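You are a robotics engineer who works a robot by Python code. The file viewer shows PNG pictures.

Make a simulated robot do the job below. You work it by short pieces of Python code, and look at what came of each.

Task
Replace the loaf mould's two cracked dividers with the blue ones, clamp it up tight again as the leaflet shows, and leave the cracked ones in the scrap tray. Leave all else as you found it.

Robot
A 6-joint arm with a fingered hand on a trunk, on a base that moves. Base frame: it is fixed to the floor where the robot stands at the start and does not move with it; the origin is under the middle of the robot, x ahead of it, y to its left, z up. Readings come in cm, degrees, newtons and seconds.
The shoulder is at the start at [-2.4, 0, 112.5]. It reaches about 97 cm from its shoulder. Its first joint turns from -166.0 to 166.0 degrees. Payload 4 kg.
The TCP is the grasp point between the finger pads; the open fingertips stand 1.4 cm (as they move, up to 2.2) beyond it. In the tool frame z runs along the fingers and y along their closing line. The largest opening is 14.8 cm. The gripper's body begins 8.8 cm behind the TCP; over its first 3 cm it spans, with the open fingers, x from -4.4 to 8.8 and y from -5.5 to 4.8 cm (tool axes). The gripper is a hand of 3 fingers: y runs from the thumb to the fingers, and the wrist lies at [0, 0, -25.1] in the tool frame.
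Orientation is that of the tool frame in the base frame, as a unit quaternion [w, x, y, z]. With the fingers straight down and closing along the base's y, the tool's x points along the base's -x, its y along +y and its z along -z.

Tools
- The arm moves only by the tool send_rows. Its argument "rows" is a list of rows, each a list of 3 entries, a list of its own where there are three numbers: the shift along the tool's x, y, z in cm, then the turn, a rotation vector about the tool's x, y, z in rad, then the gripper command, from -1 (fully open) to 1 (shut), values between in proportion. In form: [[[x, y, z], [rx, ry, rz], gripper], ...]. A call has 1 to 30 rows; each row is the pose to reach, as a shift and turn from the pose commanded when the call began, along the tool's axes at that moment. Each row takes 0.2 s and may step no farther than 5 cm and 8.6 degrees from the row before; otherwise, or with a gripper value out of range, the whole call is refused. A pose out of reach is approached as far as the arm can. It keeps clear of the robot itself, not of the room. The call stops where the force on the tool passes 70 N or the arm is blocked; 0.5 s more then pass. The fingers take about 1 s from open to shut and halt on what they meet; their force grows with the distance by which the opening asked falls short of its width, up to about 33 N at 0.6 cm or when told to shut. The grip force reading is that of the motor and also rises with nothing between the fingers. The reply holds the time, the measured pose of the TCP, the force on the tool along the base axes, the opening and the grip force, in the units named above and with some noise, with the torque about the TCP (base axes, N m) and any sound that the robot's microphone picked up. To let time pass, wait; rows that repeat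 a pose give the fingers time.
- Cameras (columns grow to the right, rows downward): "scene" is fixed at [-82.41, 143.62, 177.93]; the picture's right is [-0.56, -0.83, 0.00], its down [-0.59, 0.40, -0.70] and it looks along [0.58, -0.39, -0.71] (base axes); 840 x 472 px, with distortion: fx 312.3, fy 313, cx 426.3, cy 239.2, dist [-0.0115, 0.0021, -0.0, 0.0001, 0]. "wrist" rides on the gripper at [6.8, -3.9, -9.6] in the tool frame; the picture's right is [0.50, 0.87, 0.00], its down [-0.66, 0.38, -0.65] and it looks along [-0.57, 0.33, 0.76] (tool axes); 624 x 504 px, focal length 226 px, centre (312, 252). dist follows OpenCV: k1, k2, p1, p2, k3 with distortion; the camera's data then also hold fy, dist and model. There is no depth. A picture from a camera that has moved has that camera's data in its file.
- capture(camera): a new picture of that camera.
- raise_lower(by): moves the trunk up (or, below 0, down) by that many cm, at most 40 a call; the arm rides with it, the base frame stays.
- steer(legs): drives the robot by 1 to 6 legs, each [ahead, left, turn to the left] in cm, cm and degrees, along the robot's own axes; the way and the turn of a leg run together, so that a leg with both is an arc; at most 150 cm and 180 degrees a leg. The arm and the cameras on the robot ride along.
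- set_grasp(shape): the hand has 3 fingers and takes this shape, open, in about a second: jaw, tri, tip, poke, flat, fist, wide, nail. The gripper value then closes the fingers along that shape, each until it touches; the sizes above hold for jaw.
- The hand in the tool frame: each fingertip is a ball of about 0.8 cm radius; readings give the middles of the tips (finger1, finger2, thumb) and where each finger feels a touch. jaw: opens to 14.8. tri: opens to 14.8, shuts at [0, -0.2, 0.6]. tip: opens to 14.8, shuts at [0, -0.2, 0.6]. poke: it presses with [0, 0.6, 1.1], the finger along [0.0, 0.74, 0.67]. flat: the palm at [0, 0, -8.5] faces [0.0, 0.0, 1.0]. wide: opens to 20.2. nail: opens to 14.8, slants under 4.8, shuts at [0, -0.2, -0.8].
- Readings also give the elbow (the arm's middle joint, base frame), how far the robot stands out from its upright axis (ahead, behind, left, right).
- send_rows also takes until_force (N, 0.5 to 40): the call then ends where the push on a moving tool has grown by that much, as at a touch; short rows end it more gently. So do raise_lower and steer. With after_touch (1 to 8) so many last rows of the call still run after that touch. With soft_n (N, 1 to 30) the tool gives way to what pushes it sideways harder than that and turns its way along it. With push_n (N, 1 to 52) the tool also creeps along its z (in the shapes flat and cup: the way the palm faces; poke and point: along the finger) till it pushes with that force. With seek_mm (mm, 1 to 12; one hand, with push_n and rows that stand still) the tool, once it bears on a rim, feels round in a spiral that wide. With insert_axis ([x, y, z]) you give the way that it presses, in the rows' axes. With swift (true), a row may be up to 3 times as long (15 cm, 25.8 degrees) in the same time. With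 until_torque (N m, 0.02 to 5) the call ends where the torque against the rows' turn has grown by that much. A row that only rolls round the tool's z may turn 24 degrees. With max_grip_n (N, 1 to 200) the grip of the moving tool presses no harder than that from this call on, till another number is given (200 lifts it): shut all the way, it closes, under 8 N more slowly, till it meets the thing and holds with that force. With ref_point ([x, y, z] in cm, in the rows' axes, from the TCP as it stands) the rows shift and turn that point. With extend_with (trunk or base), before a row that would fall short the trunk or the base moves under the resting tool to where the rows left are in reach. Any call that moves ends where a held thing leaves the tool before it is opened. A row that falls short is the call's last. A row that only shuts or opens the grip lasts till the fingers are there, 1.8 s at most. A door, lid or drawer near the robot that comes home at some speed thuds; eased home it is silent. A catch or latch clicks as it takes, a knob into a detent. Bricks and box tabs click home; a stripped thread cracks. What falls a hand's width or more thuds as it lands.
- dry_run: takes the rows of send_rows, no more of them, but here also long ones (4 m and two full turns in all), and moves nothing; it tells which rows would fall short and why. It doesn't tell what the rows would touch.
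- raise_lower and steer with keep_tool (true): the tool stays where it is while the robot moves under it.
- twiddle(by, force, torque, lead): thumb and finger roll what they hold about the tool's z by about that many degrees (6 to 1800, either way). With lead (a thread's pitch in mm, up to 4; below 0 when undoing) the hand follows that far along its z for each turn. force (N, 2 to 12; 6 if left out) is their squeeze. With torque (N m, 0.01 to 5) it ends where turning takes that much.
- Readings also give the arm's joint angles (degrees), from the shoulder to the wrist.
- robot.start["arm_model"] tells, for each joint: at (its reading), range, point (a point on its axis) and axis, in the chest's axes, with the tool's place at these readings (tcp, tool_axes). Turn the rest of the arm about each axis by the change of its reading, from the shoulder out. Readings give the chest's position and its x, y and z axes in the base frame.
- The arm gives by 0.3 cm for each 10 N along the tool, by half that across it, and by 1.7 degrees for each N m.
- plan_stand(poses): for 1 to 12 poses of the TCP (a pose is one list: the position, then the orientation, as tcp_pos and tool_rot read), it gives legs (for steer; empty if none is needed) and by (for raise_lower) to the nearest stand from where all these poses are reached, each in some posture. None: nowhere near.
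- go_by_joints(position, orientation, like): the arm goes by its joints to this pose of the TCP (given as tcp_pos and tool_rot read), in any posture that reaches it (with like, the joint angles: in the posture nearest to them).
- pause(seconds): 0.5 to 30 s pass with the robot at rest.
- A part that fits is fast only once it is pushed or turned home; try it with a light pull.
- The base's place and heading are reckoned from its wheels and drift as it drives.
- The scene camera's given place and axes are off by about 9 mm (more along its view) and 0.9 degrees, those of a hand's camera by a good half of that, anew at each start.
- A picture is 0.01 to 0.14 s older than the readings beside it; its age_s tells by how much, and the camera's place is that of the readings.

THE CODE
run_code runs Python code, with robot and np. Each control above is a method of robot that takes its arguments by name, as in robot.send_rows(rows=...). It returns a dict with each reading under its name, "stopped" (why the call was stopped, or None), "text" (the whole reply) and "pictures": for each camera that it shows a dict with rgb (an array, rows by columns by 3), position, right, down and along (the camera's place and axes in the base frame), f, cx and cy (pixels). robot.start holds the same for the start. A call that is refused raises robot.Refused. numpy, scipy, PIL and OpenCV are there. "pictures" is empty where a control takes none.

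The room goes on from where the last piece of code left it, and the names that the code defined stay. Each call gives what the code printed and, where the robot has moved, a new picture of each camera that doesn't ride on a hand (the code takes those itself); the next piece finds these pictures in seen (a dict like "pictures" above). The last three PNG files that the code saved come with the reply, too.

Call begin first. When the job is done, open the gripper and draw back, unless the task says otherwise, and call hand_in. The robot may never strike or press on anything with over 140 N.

Request:
begin()

```text
The code runs in /workdir/runs/start0.
clock: 0.0
tcp_pos: [38.83, -16.52, 111.75]
tool_rot: [0.0, 0.001, 1.0, 0.0]
contact_force: [0.6, 0.1, 0.5]
torque: [-0.03, 0.0, -0.02]
grip_width: 14.77
finger_force: 0.0
shape: jaw
fingertips: [[7.1, 4.07, 0.56], [-7.09, 4.02, 0.61], [-0.02, -8.19, 0.57]]
joint angles: [23.7, 5.2, 0.0, 103.4, 3.4, 64.5, -115.0]
elbow: [9.11, -2.81, 148.12]
trunk travel left (down, up): [-27.5, 4.2]
robot x, y, heading: [0.22, -0.07, 0.1]
stands out: [47.1, 27.8, 33.9, 26.0]
chest position: [-5.44, 0.03, 113.11]
chest axes: [[0.9912, 0.0, -0.1322], [0.0, 1.0, 0.0], [0.1322, 0.0, 0.9912]]
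at 0 s; pictures: scene
```

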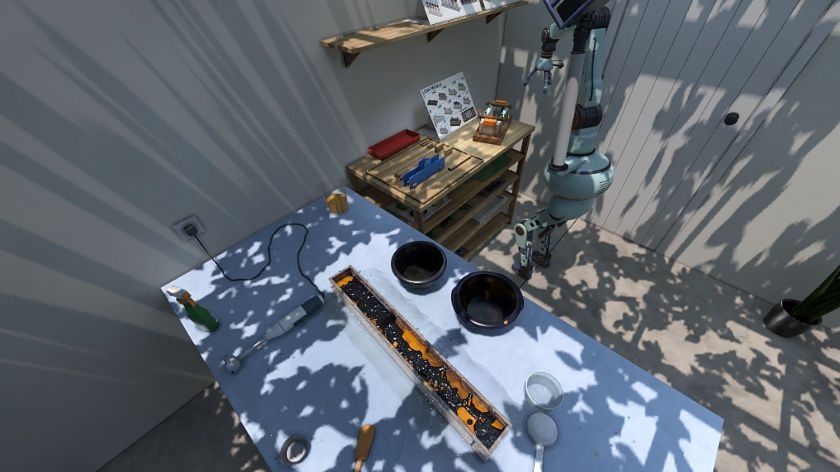

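```python
from PIL import Image
import cv2
print(robot.start.keys())
print({k:v for k,v in robot.start.items() if k not in('pictures','text')})
s=robot.start['pictures']['scene']
print({k:v for k,v in s.items() if k!='rgb'})
im=Image.fromarray(s['rgb']).crop((330,50,570,240)).resize((1200,950),Image.LANCZOS); im.save('a.png')
r=robot.capture(camera='wrist')
w=r['pictures']['wrist']
print({k:v for k,v in w.items() if k!='rgb'})
Image.fromarray(w['rgb']).resize((1248,1008),Image.LANCZOS).save('b.png')
```

```text
dict_keys(['stopped', 'text', 'clock', 'tcp_pos', 'tool_rot', 'contact_force', 'torque', 'grip_width', 'finger_force', 'shape', 'fingertips', 'joint angles', 'elbow', 'trunk travel left (down, up)', 'robot x, y, heading', 'stands out', 'chest position', 'chest axes', 'pictures', 'arm_model'])
{'stopped': None, 'clock': 0.0, 'tcp_pos': [38.83, -16.52, 111.75], 'tool_rot': [0.0, 0.001, 1.0, 0.0], 'contact_force': [0.6, 0.1, 0.5], 'torque': [-0.03, 0.0, -0.02], 'grip_width': 14.77, 'finger_force': 0.0, 'shape': 'jaw', 'fingertips': [[7.1, 4.07, 0.56], [-7.09, 4.02, 0.61], [-0.02, -8.19, 0.57]], 'joint angles': [23.7, 5.2, 0.0, 103.4, 3.4, 64.5, -115.0], 'elbow': [9.11, -2.81, 148.12], 'trunk travel left (down, up)': [-27.5, 4.2], 'robot x, y, heading': [0.22, -0.07, 0.1], 'stands out': [47.1, 27.8, 33.9, 26.0], 'chest position': [-5.44, 0.03, 113.11], 'chest axes': [[0.9912, 0.0, -0.1322], [0.0, 1.0, 0.0], [0.1322, 0.0, 0.9912]], 'arm_model': {'at': [23.72, 5.2, 0.0, 103.41, 3.36, 64.48, -114.99], 'range': [[-164.0, 164.0], [-84.0, 118.0], [0.0, 0.0], [2.0, 147.0], [-164.0, 164.0], [-115.0, 115.0], [-172.0, 172.0]], 'point': [[3.0, 0.0, -16.75], [3.0, 0.0, 0.0], [3.93, -0.41, 11.19], [9.57, -2.89, 36.94], [20.28, -7.59, 37.02], [40.67, -16.55, 29.52], [41.59, -16.55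, 22.58]], 'axis': [[0.0, 0.0, -1.0], [0.4022, 0.9155, 0.0], [0.0, 0.0, 0.0], [0.4022, 0.9155, 0.0], [0.8677, -0.3812, -0.319], [0.4187, 0.9064, 0.0556], [0.132, -0.0002, -0.9913]], 'slides': [False, False, False, False, False, False, False], 'tcp': [43.98, -16.55, 4.67], 'tool_axes': [[-0.9913, -0.0001, -0.132], [-0.0001, 1.0, -0.0002], [0.132, -0.0002, -0.9913]]}}
{'position': array([-82.41, 143.62, 177.93]), 'right': array([-0.5605, -0.8281,  0.    ]), 'down': array([-0.5912,  0.4001, -0.7002]), 'along': array([ 0.5799, -0.3925, -0.7139]), 'f': 312.3, 'cx': 426.3, 'cy': 239.2, 'fy': 313.0, 'dist': array([-0.0115,  0.0021, -0.    ,  0.0001,  0.    ]), 'model': 'radial', 'age_s': 0.017}
{'position': array([ 31.98, -20.52, 121.39]), 'right': array([-5.012e-01,  8.654e-01,  3.000e-04]), 'down': array([0.6543, 0.3787, 0.6546]), 'along': array([ 0.5664,  0.3283, -0.7559]), 'f': 226.1, 'cx': 312.0, 'cy': 252.0, 'age_s': 0.028}
at 0 s; pictures: a.png, b.png
```

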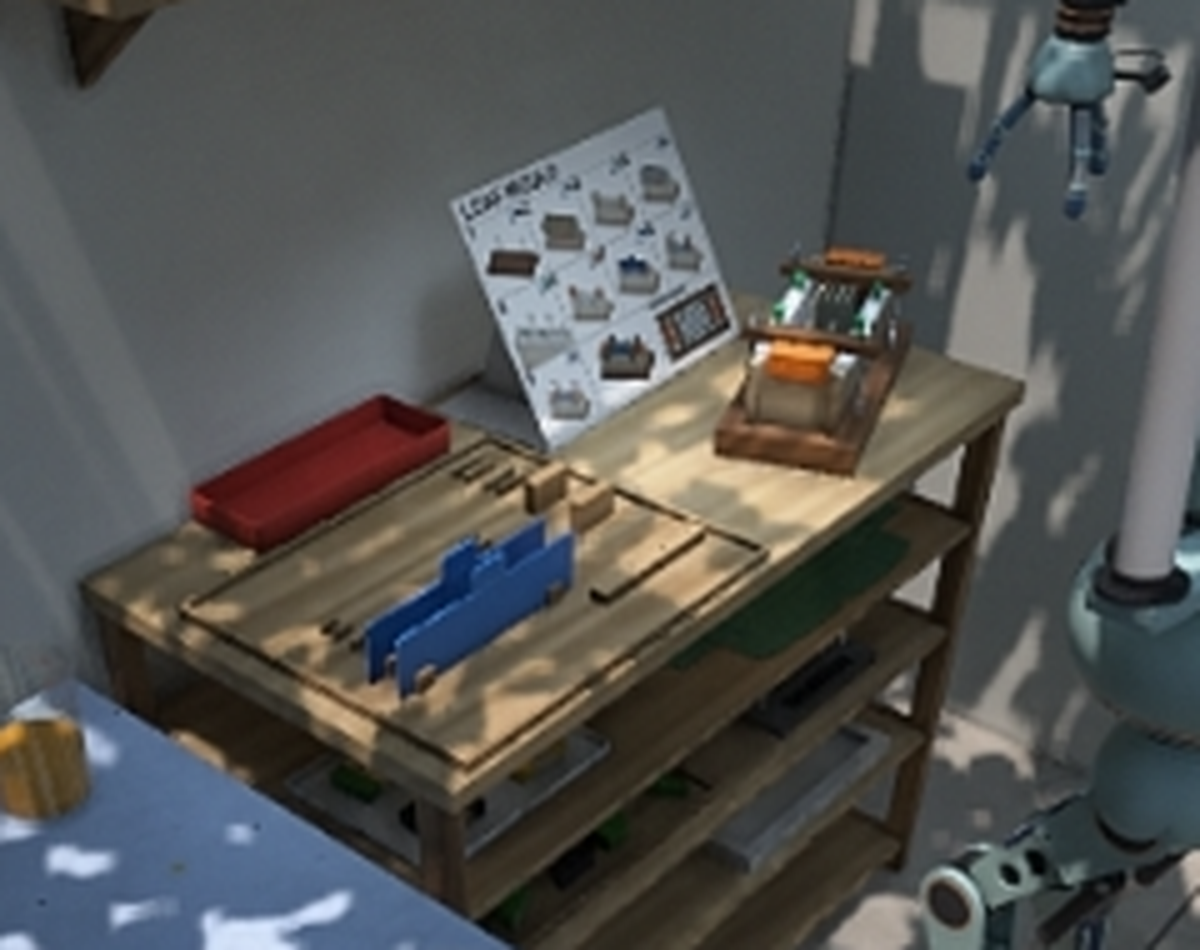

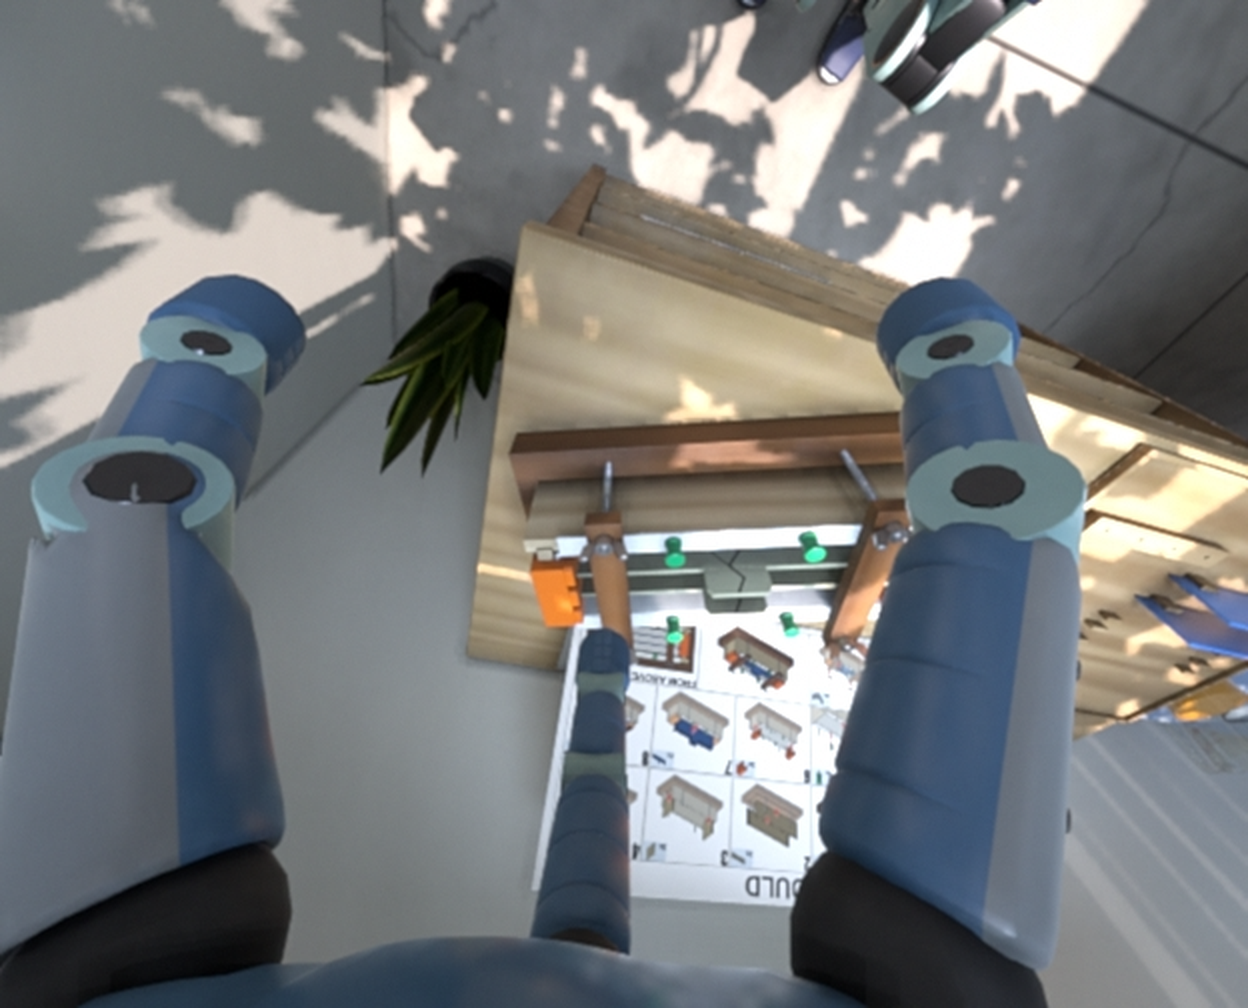

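```python
from scipy.spatial.transform import Rotation as Rot, Slerp
import time
np.set_printoptions(precision=2,suppress=True,linewidth=150)
def q2R(q): return Rot.from_quat([q[1],q[2],q[3],q[0]]).as_matrix()
def R2q(R):
    q=Rot.from_matrix(R).as_quat(); return [float(q[3]),float(q[0]),float(q[1]),float(q[2])]
def ray(c,u,v):
    x=(u-c['cx'])/c['f']; y=(v-c['cy'])/c.get('fy',c['f'])
    if 'dist' in c:
        p=cv2.undistortPoints(np.array([[[u,v]]],float),np.array([[c['f'],0,c['cx']],[0,c['fy'],c['cy']],[0,0,1]]),np.array(c['dist']))[0,0]; x,y=p
    d=c['along']+x*c['right']+y*c['down']; return np.array(c['position'],float),d/np.linalg.norm(d)
def atz(c,u,v,z):
    o,d=ray(c,u,v); return o+d*(z-o[2])/d[2]
def proj(c,P):
    d=np.array(P,float)-c['position']; z=d@c['along']
    x=d@c['right']/z;y=d@c['down']/z
    if 'dist' in c:
        k=c['dist'];r2=x*x+y*y;s=1+k[0]*r2+k[1]*r2*r2;x*=s;y*=s
    return np.stack([c['cx']+c['f']*x,c['cy']+c.get('fy',c['f'])*y],-1)
def tri(obs):
    A=np.zeros((3,3));b=np.zeros(3);L=[]
    for c,u,v in obs:
        o,d=ray(c,u,v);M=np.eye(3)-np.outer(d,d);A+=M;b+=M@o;L.append((o,M))
    P=np.linalg.solve(A,b)
    return P,np.array([np.linalg.norm(M@(P-o)) for o,M in L])
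def S(u,v): return (330+u/5,50+v/5)
print(tri([(s,*S(1024,383)),(w,525/2,224/2)]))
print(tri([(s,*S(662,107)),(w,532/2,888/2)]))
print(tri([(s,*S(912,325)),(w,515/2,435/2)]))
print(r['text'])
```

```text
(array([ 39.99, -23.99,  84.13]), array([0.79, 0.79]))
(array([ 86.45,   0.96, 111.06]), array([1.44, 1.44]))
(array([ 54.74, -18.19,  87.77]), array([0.27, 0.27]))
taken
at 0 s; pictures: none, as the robot has not moved
```

```python
class St: pass
G=St(); G.p=np.array(robot.start['tcp_pos']);G.R=q2R(robot.start['tool_rot']);G.g=-1.0;G.last=robot.start
CAMP=np.array([6.8,-3.9,-9.6])
def sync(r):
    G.p=np.array(r['tcp_pos'],float);G.R=q2R(r['tool_rot']);G.last=r
def brief(r):
    print('t',r.get('clock'),'pos',r['tcp_pos'],'F',r['contact_force'],'T',r['torque'],'w',r['grip_width'],'ff',r['finger_force'],'stop',r['stopped'])
    for l in r['text'].split('\n'):
        if any(k in l.lower() for k in('sound','heard','short','touch','click','thud')): print('   |',l)
def mkrows(wps,step=4.0,astep=7.5,p0=None,R0=None):
    p0=G.p if p0 is None else p0; R0=G.R if R0 is None else R0
    rows=[];pc,Rc=p0,R0
    for p,R,g in wps:
        p=np.array(p,float)
        rv=Rot.from_matrix(Rc.T@R).as_rotvec()
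        n=max(1,int(np.ceil(max(np.linalg.norm(p-pc)/step,np.degrees(np.linalg.norm(rv))/astep)-1e-9)))
        for i in range(1,n+1):
            pi=pc+(p-pc)*i/n;Ri=Rc@Rot.from_rotvec(rv*i/n).as_matrix()
            rows.append((pi,Ri,g))
        pc,Rc=p,R
    return rows
def rel(rows):
    return [[[float(x) for x in G.R.T@(p-G.p)],[float(x) for x in Rot.from_matrix(G.R.T@R).as_rotvec()],float(g)] for p,R,g in rows]
def run(rows,quiet=False,**kw):
    r=None
    while rows:
        ch,rows=rows[:30],rows[30:]
        r=robot.send_rows(rows=rel(ch),**kw); G.last=r
        err=np.linalg.norm(np.array(r['tcp_pos'])-ch[-1][0])
        G.g=ch[-1][2]
        if r['stopped'] or 'push_n' in kw or 'soft_n' in kw or 'short' in r['text']:
            sync(r)
            if r['stopped'] or 'short' in r['text']:
                brief(r); return r
        else: G.p,G.R=ch[-1][0],ch[-1][1]
    if not quiet: brief(r)
    return r
def mv(p=None,R=None,g=None,step=4.0,astep=7.5,hold=0,**kw):
    p=G.p if p is None else np.array(p,float);R=G.R if R is None else R;g=G.g if g is None else g
    rows=mkrows([(p,R,g)],step,astep); rows+= [rows[-1]]*hold
    return run(rows,**kw)
def dry(p,R):
    r=robot.dry_run(rows=rel([(np.array(p,float),R,G.g)])); print(r['text']); return r
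RD=np.array([[-1,0,0],[0,1,0],[0,0,-1.]])
def Rz(a): return Rot.from_euler('z',a,degrees=True).as_matrix()
def Ry(a): return Rot.from_euler('y',a,degrees=True).as_matrix()
def Rx(a): return Rot.from_euler('x',a,degrees=True).as_matrix()
def down(a): return Rz(a)@RD
P={}
def cap(name,scale=2,rot=True,save=True):
    r=robot.capture(camera='wrist');c=r['pictures']['wrist'];P[name]=c
    if save:
        im=Image.fromarray(c['rgb']).resize((624*scale,504*scale),Image.LANCZOS)
        if rot: im=im.rotate(180)
        im.save(name+'.png')
    return c
def U(u,v,sc=2):  # coords in rotated, scaled picture -> raw
    return (624-u/sc-0.5,504-v/sc-0.5)
R=Ry(-25)@down(-30)
pc=np.array([58,13,116.]); pt=pc-R@CAMP; print(pt,R)
dry(pt,R)
```

```text
[ 69.16  12.98 110.61] [[-0.78  0.45  0.42]
 [ 0.5   0.87  0.  ]
 [-0.37  0.21 -0.91]]
every row is in reach
fingertips at the last pose, as now bent (base frame): [[65.6, 20.1, 108.3], [76.7, 13.0, 113.5], [65.6, 5.9, 108.3]]
at 0 s; pictures: scene
```

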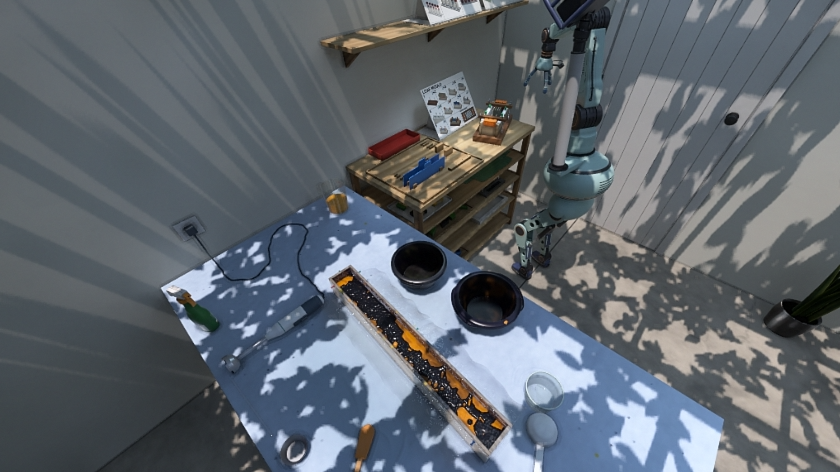

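```python
for uv in [(322,42),(345,52),(528,3)]:
    o,d=ray(s,*uv)
    print([ (o+d*(x-o[0])/d[0]).round(0) for x in (70,80,90)])
pc=np.array([46,13,117.]); pt=pc-R@CAMP
mv(pt,R)
cap('l1')
```

```text
[array([ 70.,  95., 142.]), array([ 80.,  91., 140.]), array([ 90.,  88., 137.])]
[array([ 70.,  85., 137.]), array([ 80.,  81., 134.]), array([ 90.,  77., 131.])]
[array([ 70., -31., 145.]), array([ 80., -42., 143.]), array([ 90., -54., 141.])]
t 2.3 pos [57.11, 12.81, 111.4] F [0.4, -0.1, -0.2] T [0.03, 0.01, 0.01] w 14.77 ff 0.0 stop None
at 2 s; pictures: scene, l1.png
```

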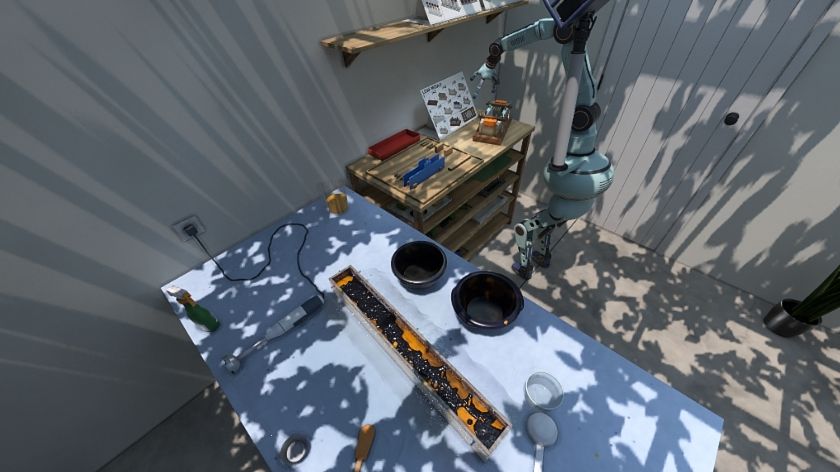

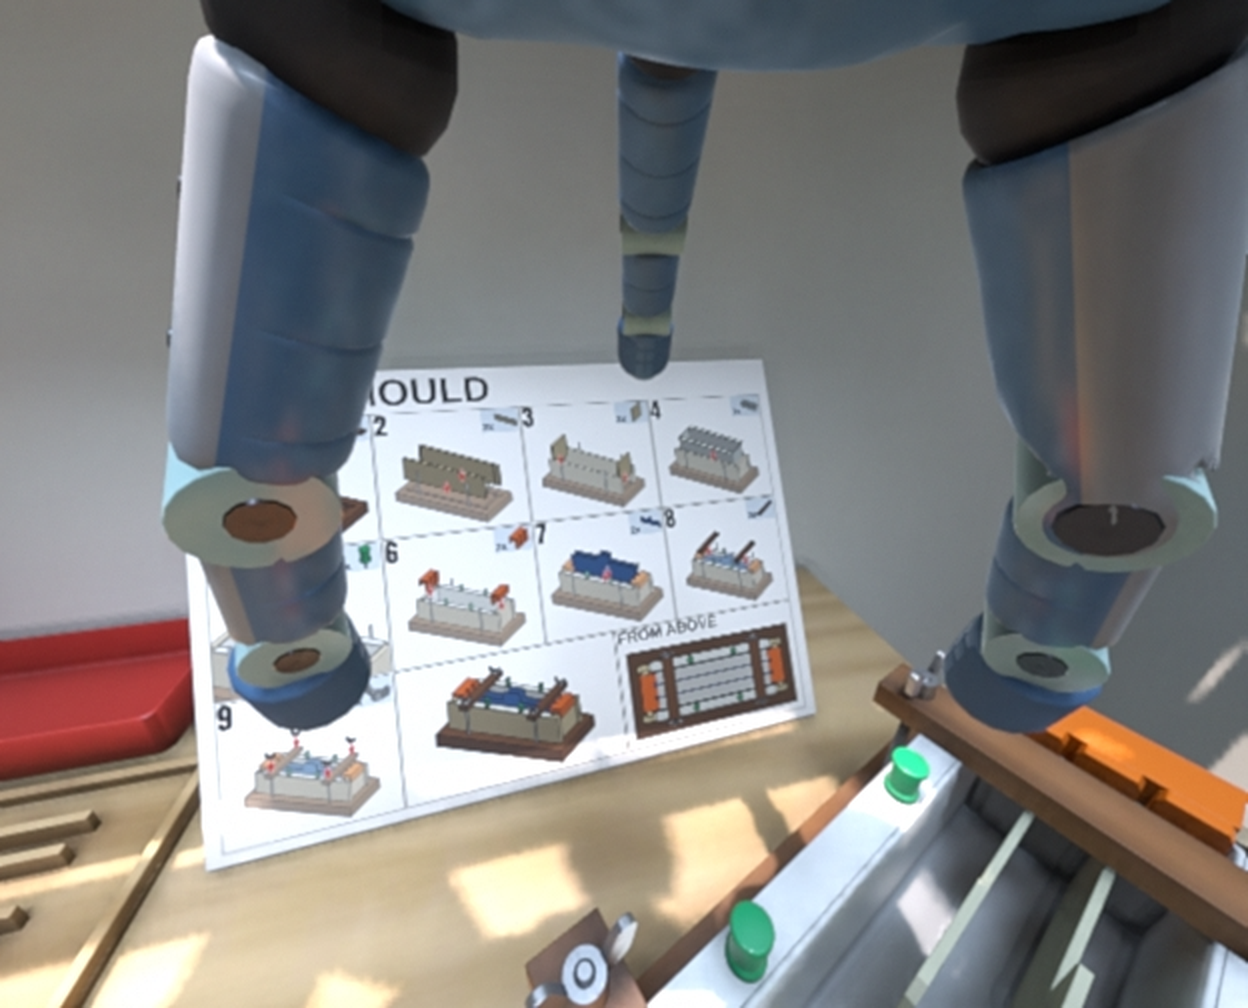

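```python
c=P['l1']
print('TR',tri([(w,532/2,888/2),(c,*U(763,360))]))
print('BR',tri([(s,*S(742,333)),(c,*U(816,714))]))
print('BL',tri([(s,*S(548,450)),(c,*U(208,869))]))
print('TR',tri([(s,*S(662,107)),(c,*U(763,360))]))
```

```text
TR (array([ 86.91,   0.74, 112.2 ]), array([0.21, 0.21]))
BR (array([73.94, -4.85, 83.17]), array([1.01, 1.01]))
BL (array([61.13, 37.57, 84.29]), array([1.18, 1.18]))
TR (array([ 84.65,   1.92, 111.27]), array([1.13, 1.13]))
at 2 s; pictures: none, as the robot has not moved
```

```python
for n,uv,z in [('benchFR',(1024,383),84),('benchFL',(455,797),84),('benchBL',(80,583),84),('boardFL',(462,765),84.5),('boardFR',(767,550),84.5),('boardBR',(492,437),84.5),('boardBL',(182,610),84.5),('blue1a',(403,698),85),('blue1b',(573,585),85),('tray a',(193,495),88),('tray b',(387,397),88),('tray c',(450,423),88),('tray d',(257,525),88),('mould a',(715,450),84),('mould b',(853,473),84)]:
    print(n,atz(s,*S(*uv),z))
R=down(-30)
mv([54,-3,114],R)
cap('m1')
mv([46,10,114],R)
cap('m2')
```

```text
benchFR [ 39.33 -24.41  84.  ]
benchFL [11.3  83.17 84.  ]
benchBL [64.39 97.24 84.  ]
boardFL [14.32 80.37 84.5 ]
boardFR [26.79 31.23 84.5 ]
boardBR [65.39 42.03 84.5 ]
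boardBL [52.67 90.64 84.5 ]
blue1a [25.76 79.76 85.  ]
blue1b [32.6  53.87 85.  ]
tray a [67.67 81.29 88.  ]
tray b [75.49 50.82 88.  ]
tray c [65.54 48.06 88.  ]
tray d [57.93 78.39 88.  ]
mould a [48.18 20.69 84.  ]
mould b [34.61 10.58 84.  ]
t 3.8 pos [53.73, -3.02, 113.91] F [-0.5, -0.6, 0.4] T [0.0, 0.0, 0.03] w 14.77 ff 0.0 stop None
t 5.1 pos [46.09, 9.84, 113.69] F [0.3, -0.5, -0.3] T [0.02, 0.06, 0.0] w 14.77 ff 0.2 stop None
at 5 s; pictures: scene, m1.png, m2.png
```

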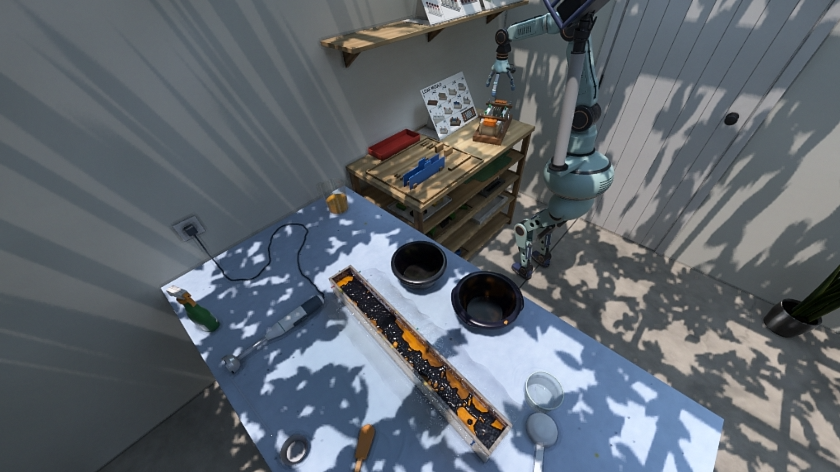

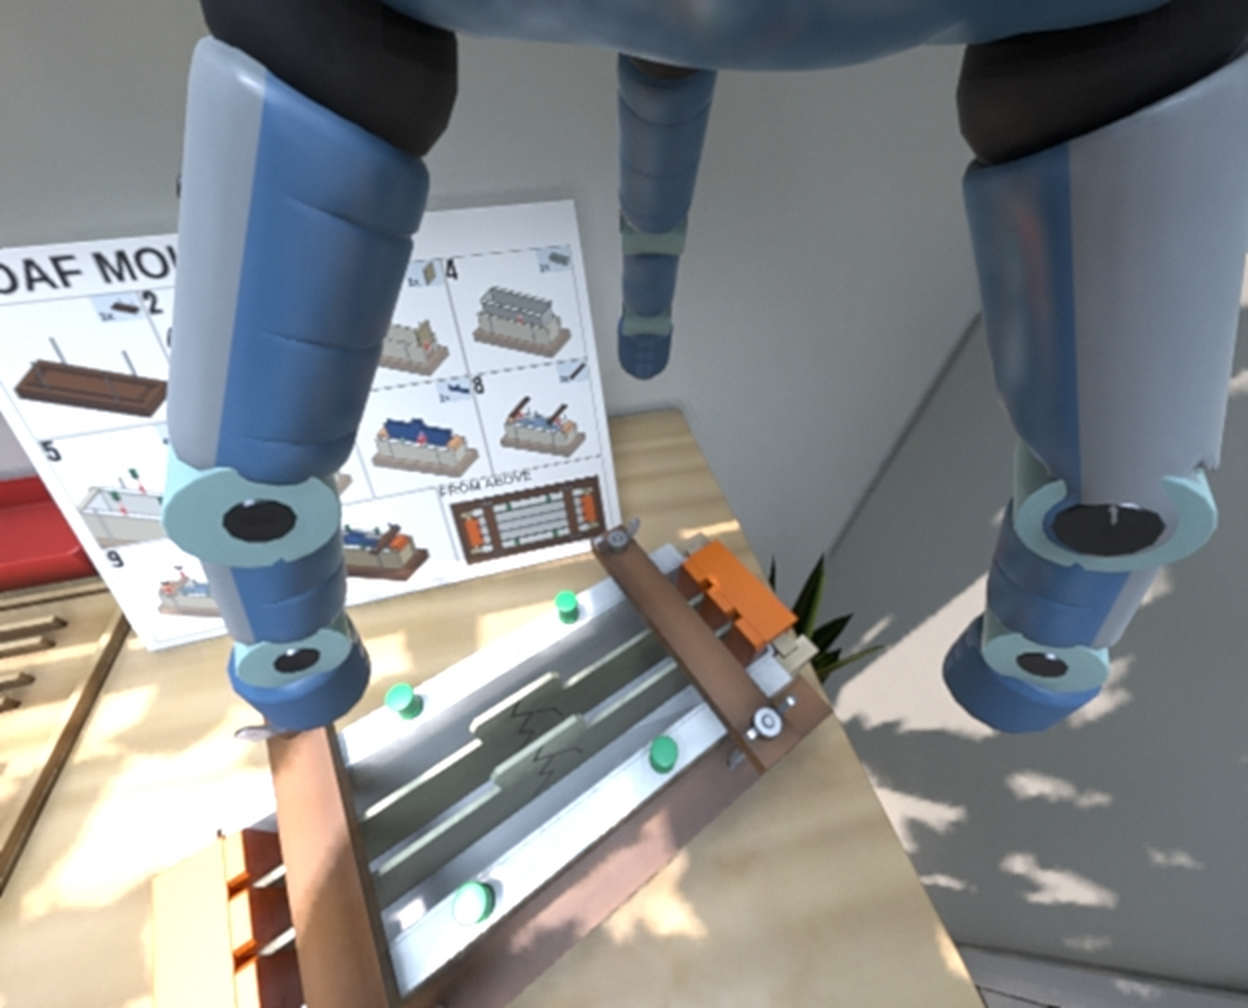

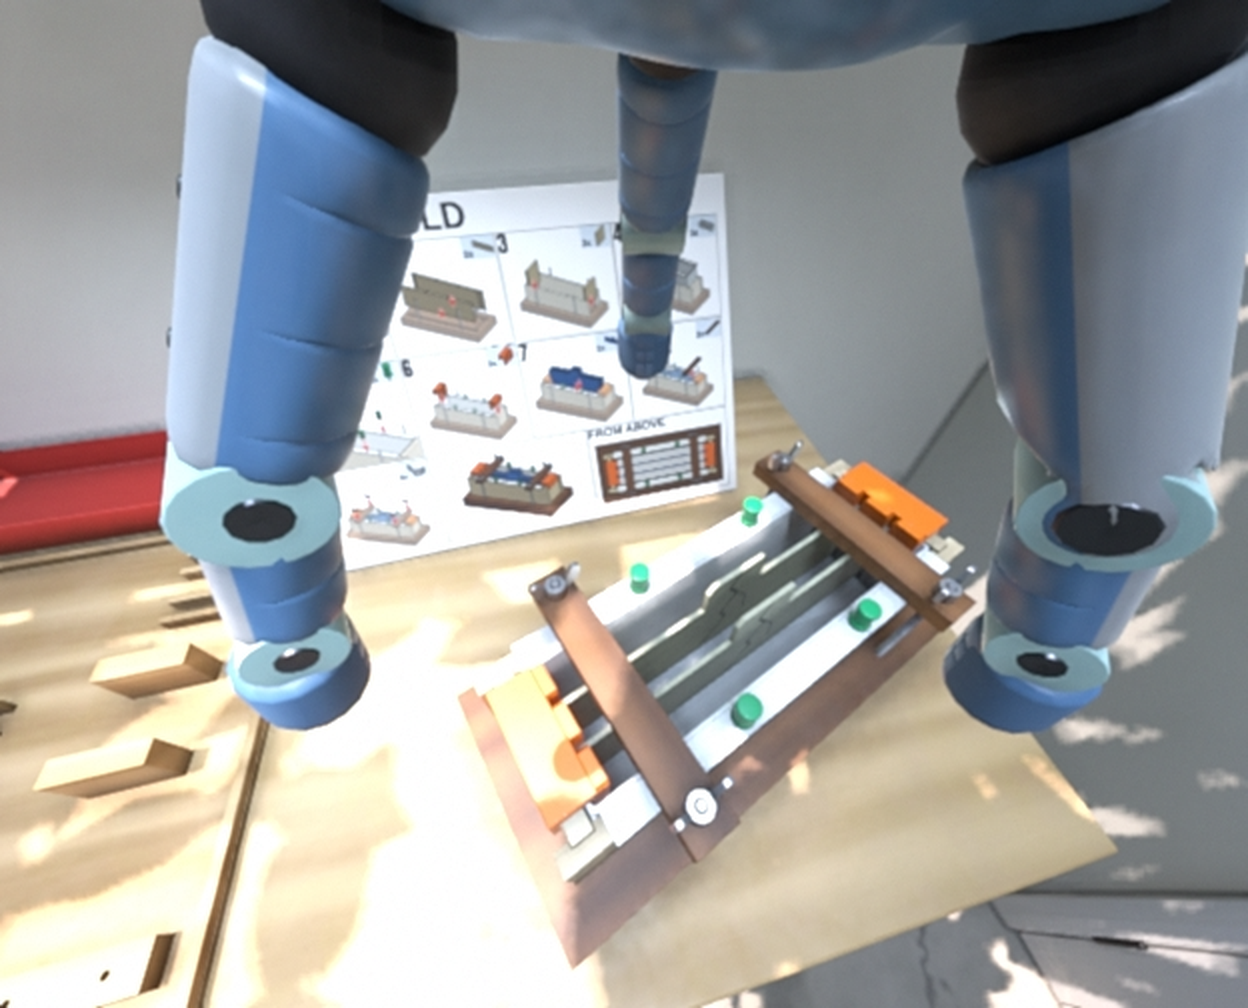

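```python
m1,m2,l1=P['m1'],P['m2'],P['l1']
print('nut far right',tri([(m1,*U(617,539)),(m2,*U(782,461)),(l1,*U(922,680))]))
print('nut near right',tri([(m1,*U(767,721)),(m2,*U(950,589)),(w,603/2,547/2)]))
print('nut far left',tri([(l1,*U(584,970)),(m2,*U(556,584))]))
print('nut near left',tri([(w,888/2,535/2),(m2,*U(701,806))]))
print('pins',tri([(m1,*U(566,601)),(m2,*U(752,505)),(l1,*U(910,763))]),tri([(m1,*U(400,698)),(m2,*U(638,572)),(l1,*U(751,924))]),tri([(m1,*U(664,751)),(m2,*U(869,611))]),tri([(m1,*U(471,903)),(m2,*U(749,708))]))
print('bench corner',tri([(w,525/2,224/2),(m2,*U(1117,849))]))
print('bench corner back',tri([(m1,*U(679,408)),(m2,*U(761,376)),(l1,*U(801,565))]))
print('leaflet',tri([(m1,*U(574,200)),(m2,*U(723,174)),(l1,*U(763,360))]),tri([(m1,*U(149,649)),(l1,*U(208,869))]),tri([(m2,*U(736,486)),(l1,*U(816,714))]))
mv([44,35,114],down(-15))
cap('b1')
mv([40,55,114],down(-15))
cap('b2')
```

```text
nut far right (array([63.67, -2.63, 99.02]), array([0.14, 0.03, 0.12]))
nut near right (array([ 52.4 , -10.2 ,  99.32]), array([0.05, 0.2 , 0.25]))
nut far left (array([52.17, 13.8 , 99.9 ]), array([0.05, 0.05]))
nut near left (array([41.54,  6.23, 99.28]), array([0.34, 0.34]))
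pins (array([59.26,  0.48, 98.8 ]), array([0.07, 0.06, 0.13])) (array([53.63,  8.76, 98.88]), array([0.03, 0.06, 0.05])) (array([51.14, -5.03, 98.58]), array([0.05, 0.05])) (array([45.55,  3.27, 98.71]), array([0.03, 0.03]))
bench corner (array([ 40.44, -23.5 ,  85.23]), array([0.02, 0.02]))
bench corner back (array([ 96.69, -10.78,  84.92]), array([0.08, 0.21, 0.21]))
leaflet (array([ 87.11,   0.73, 112.09]), array([0.16, 0.04, 0.14])) (array([61.22, 36.61, 86.97]), array([0.23, 0.23])) (array([72.1 , -2.72, 86.85]), array([0.2, 0.2]))
t 7.1 pos [43.63, 35.25, 114.06] F [-0.2, 0.7, 0.0] T [0.01, 0.01, -0.03] w 14.77 ff 0.1 stop None
t 8.8 pos [39.95, 52.22, 114.13] F [0.5, 0.5, -0.5] T [0.01, 0.0, 0.0] w 14.77 ff 0.1 stop None
   | out of reach, approached as far as the arm can: row 6 (row 6: the arm is stretched; short by 2.6 cm and 0.0 degrees)
at 9 s; pictures: scene, b1.png, b2.png
```

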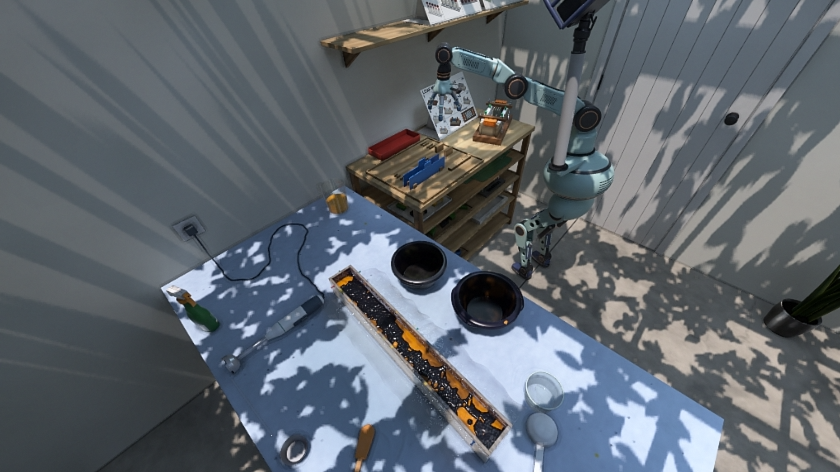

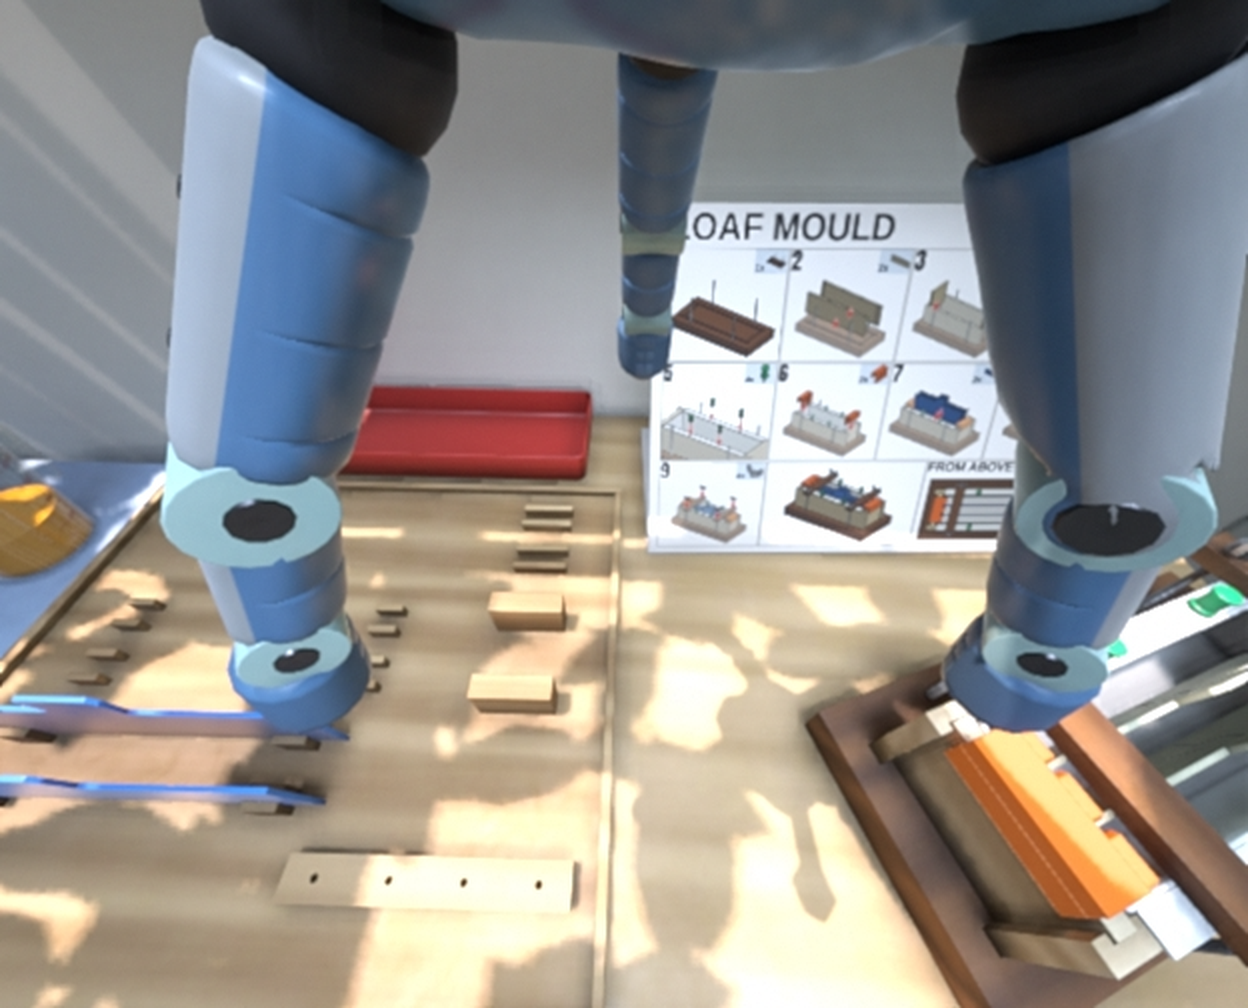

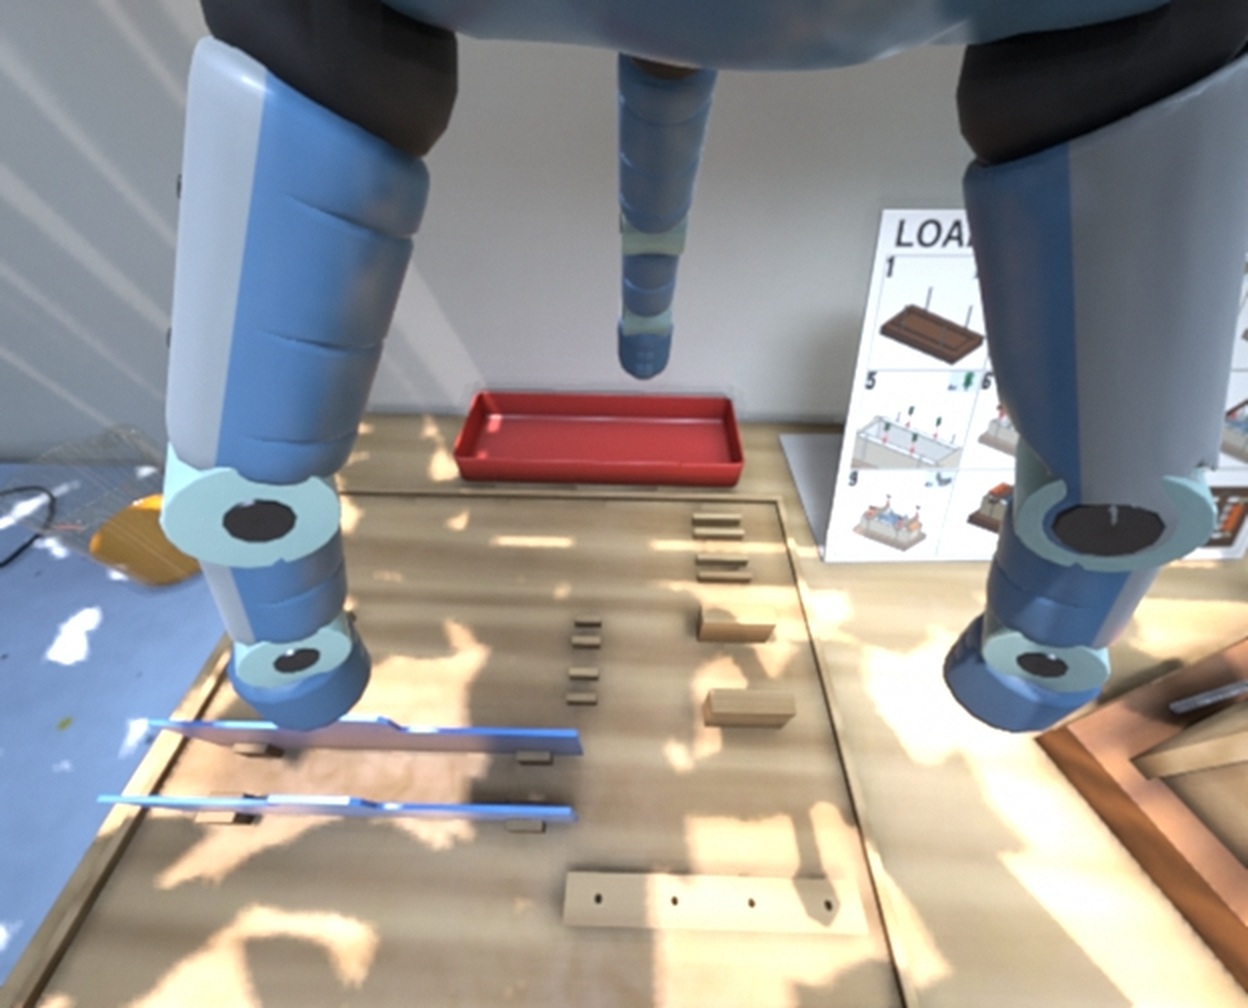

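```python
LBL=np.array([61.2,36.6,86.9]);LBR=np.array([72.1,-2.7,86.9]);LTR=np.array([87.1,0.7,112.1])
lu=(LBR-LBL);LW=np.linalg.norm(lu);lu/=LW; lv=LTR-LBR; lv-=lu*(lv@lu);LH=np.linalg.norm(lv);lv/=LH; ln=np.cross(lu,lv);print(LW,LH,ln)
TIPS=np.array([[7.1,4.1,.6],[-7.1,4.1,.6],[0,-8.2,.6],CAMP,[0,0,-25]])
def leafpose(a,b,tilt,dist,el):
    T=LBL+lu*a+lv*b
    R=Rz(15)@Ry(-tilt)@down(-30)
    d=Rz(15)@np.array([np.cos(np.radians(el)),0,-np.sin(np.radians(el))])
    pc=T-d*dist; pt=pc-R@CAMP
    pts=pt+TIPS@R.T
    print(pts.round(1),((pts-LBL)@ln).round(1))
    return pt,R
for a in (8,20,32):
    pt,R=leafpose(a,8,45,19,38)
```

```text
40.783575125287875 29.513780291224954 [-0.82 -0.23  0.52]
[[ 60.6  35.5 100.9]
 [ 70.8  30.9 109.6]
 [ 64.3  21.8 100.9]
 [ 52.9  26.1 105.4]
 [ 47.7  24.7 121.9]] [ 8.   5.2  8.1 18.9 32. ]
[[ 63.8  24.  100.9]
 [ 74.   19.3 109.6]
 [ 67.5  10.2 100.9]
 [ 56.1  14.6 105.4]
 [ 50.9  13.2 121.9]] [ 8.   5.2  8.1 18.9 32. ]
[[ 67.   12.4 100.9]
 [ 77.2   7.8 109.6]
 [ 70.7  -1.3 100.9]
 [ 59.3   3.  105.4]
 [ 54.1   1.6 121.9]] [ 8.   5.2  8.1 18.9 32. ]
at 9 s; pictures: none, as the robot has not moved
```

```python
def rect(c,O,eu,ev,W,H,ppc=30):
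    uu,vv=np.meshgrid(np.arange(int(W*ppc))/ppc,H-np.arange(int(H*ppc))/ppc)
    X=O+uu[...,None]*eu+vv[...,None]*ev
    m=proj(c,X).astype(np.float32)
    return cv2.remap(c['rgb'],m[...,0],m[...,1],cv2.INTER_CUBIC)
mv([48,30,114],down(-15),quiet=True)
for i,a in enumerate((9,21,32)):
    pt,R=leafpose(a,10,40,20,48)
    if i==0: mv(pt+[0,0,6],R,quiet=True)
    mv(pt,R,hold=1)
    c=cap('lf%d'%i,save=False)
    Image.fromarray(rect(c,LBL+lu*(a-11)-lv*1,lu,lv,22,20,55)).save('lf%d.png'%i)
```

```text
[[ 63.   35.1 104.9]
 [ 73.9  30.7 112.8]
 [ 66.6  21.4 104.9]
 [ 55.7  25.9 110.3]
 [ 51.9  24.8 127.1]] [ 8.2  4.4  8.4 19.2 31.3]
t 13.5 pos [67.73, 29.35, 107.54] F [0.0, -0.4, 0.1] T [-0.03, 0.0, -0.01] w 14.77 ff 0.0 stop None
[[ 66.2  23.6 104.9]
 [ 77.1  19.1 112.8]
 [ 69.8   9.8 104.9]
 [ 58.9  14.3 110.3]
 [ 55.1  13.3 127.1]] [ 8.2  4.4  8.4 19.2 31.3]
t 14.7 pos [70.89, 17.63, 107.45] F [0.9, 1.2, -0.2] T [-0.02, 0.0, 0.04] w 14.77 ff 0.1 stop None
[[ 69.1  13.  104.9]
 [ 80.    8.5 112.8]
 [ 72.8  -0.8 104.9]
 [ 61.8   3.7 110.3]
 [ 58.1   2.7 127.1]] [ 8.2  4.4  8.4 19.2 31.3]
t 15.9 pos [74.1, 7.03, 107.93] F [0.0, -0.4, -0.3] T [-0.03, -0.03, 0.01] w 14.77 ff 0.0 stop None
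at 16 s; pictures: scene, lf0.png, lf1.png, lf2.png
```

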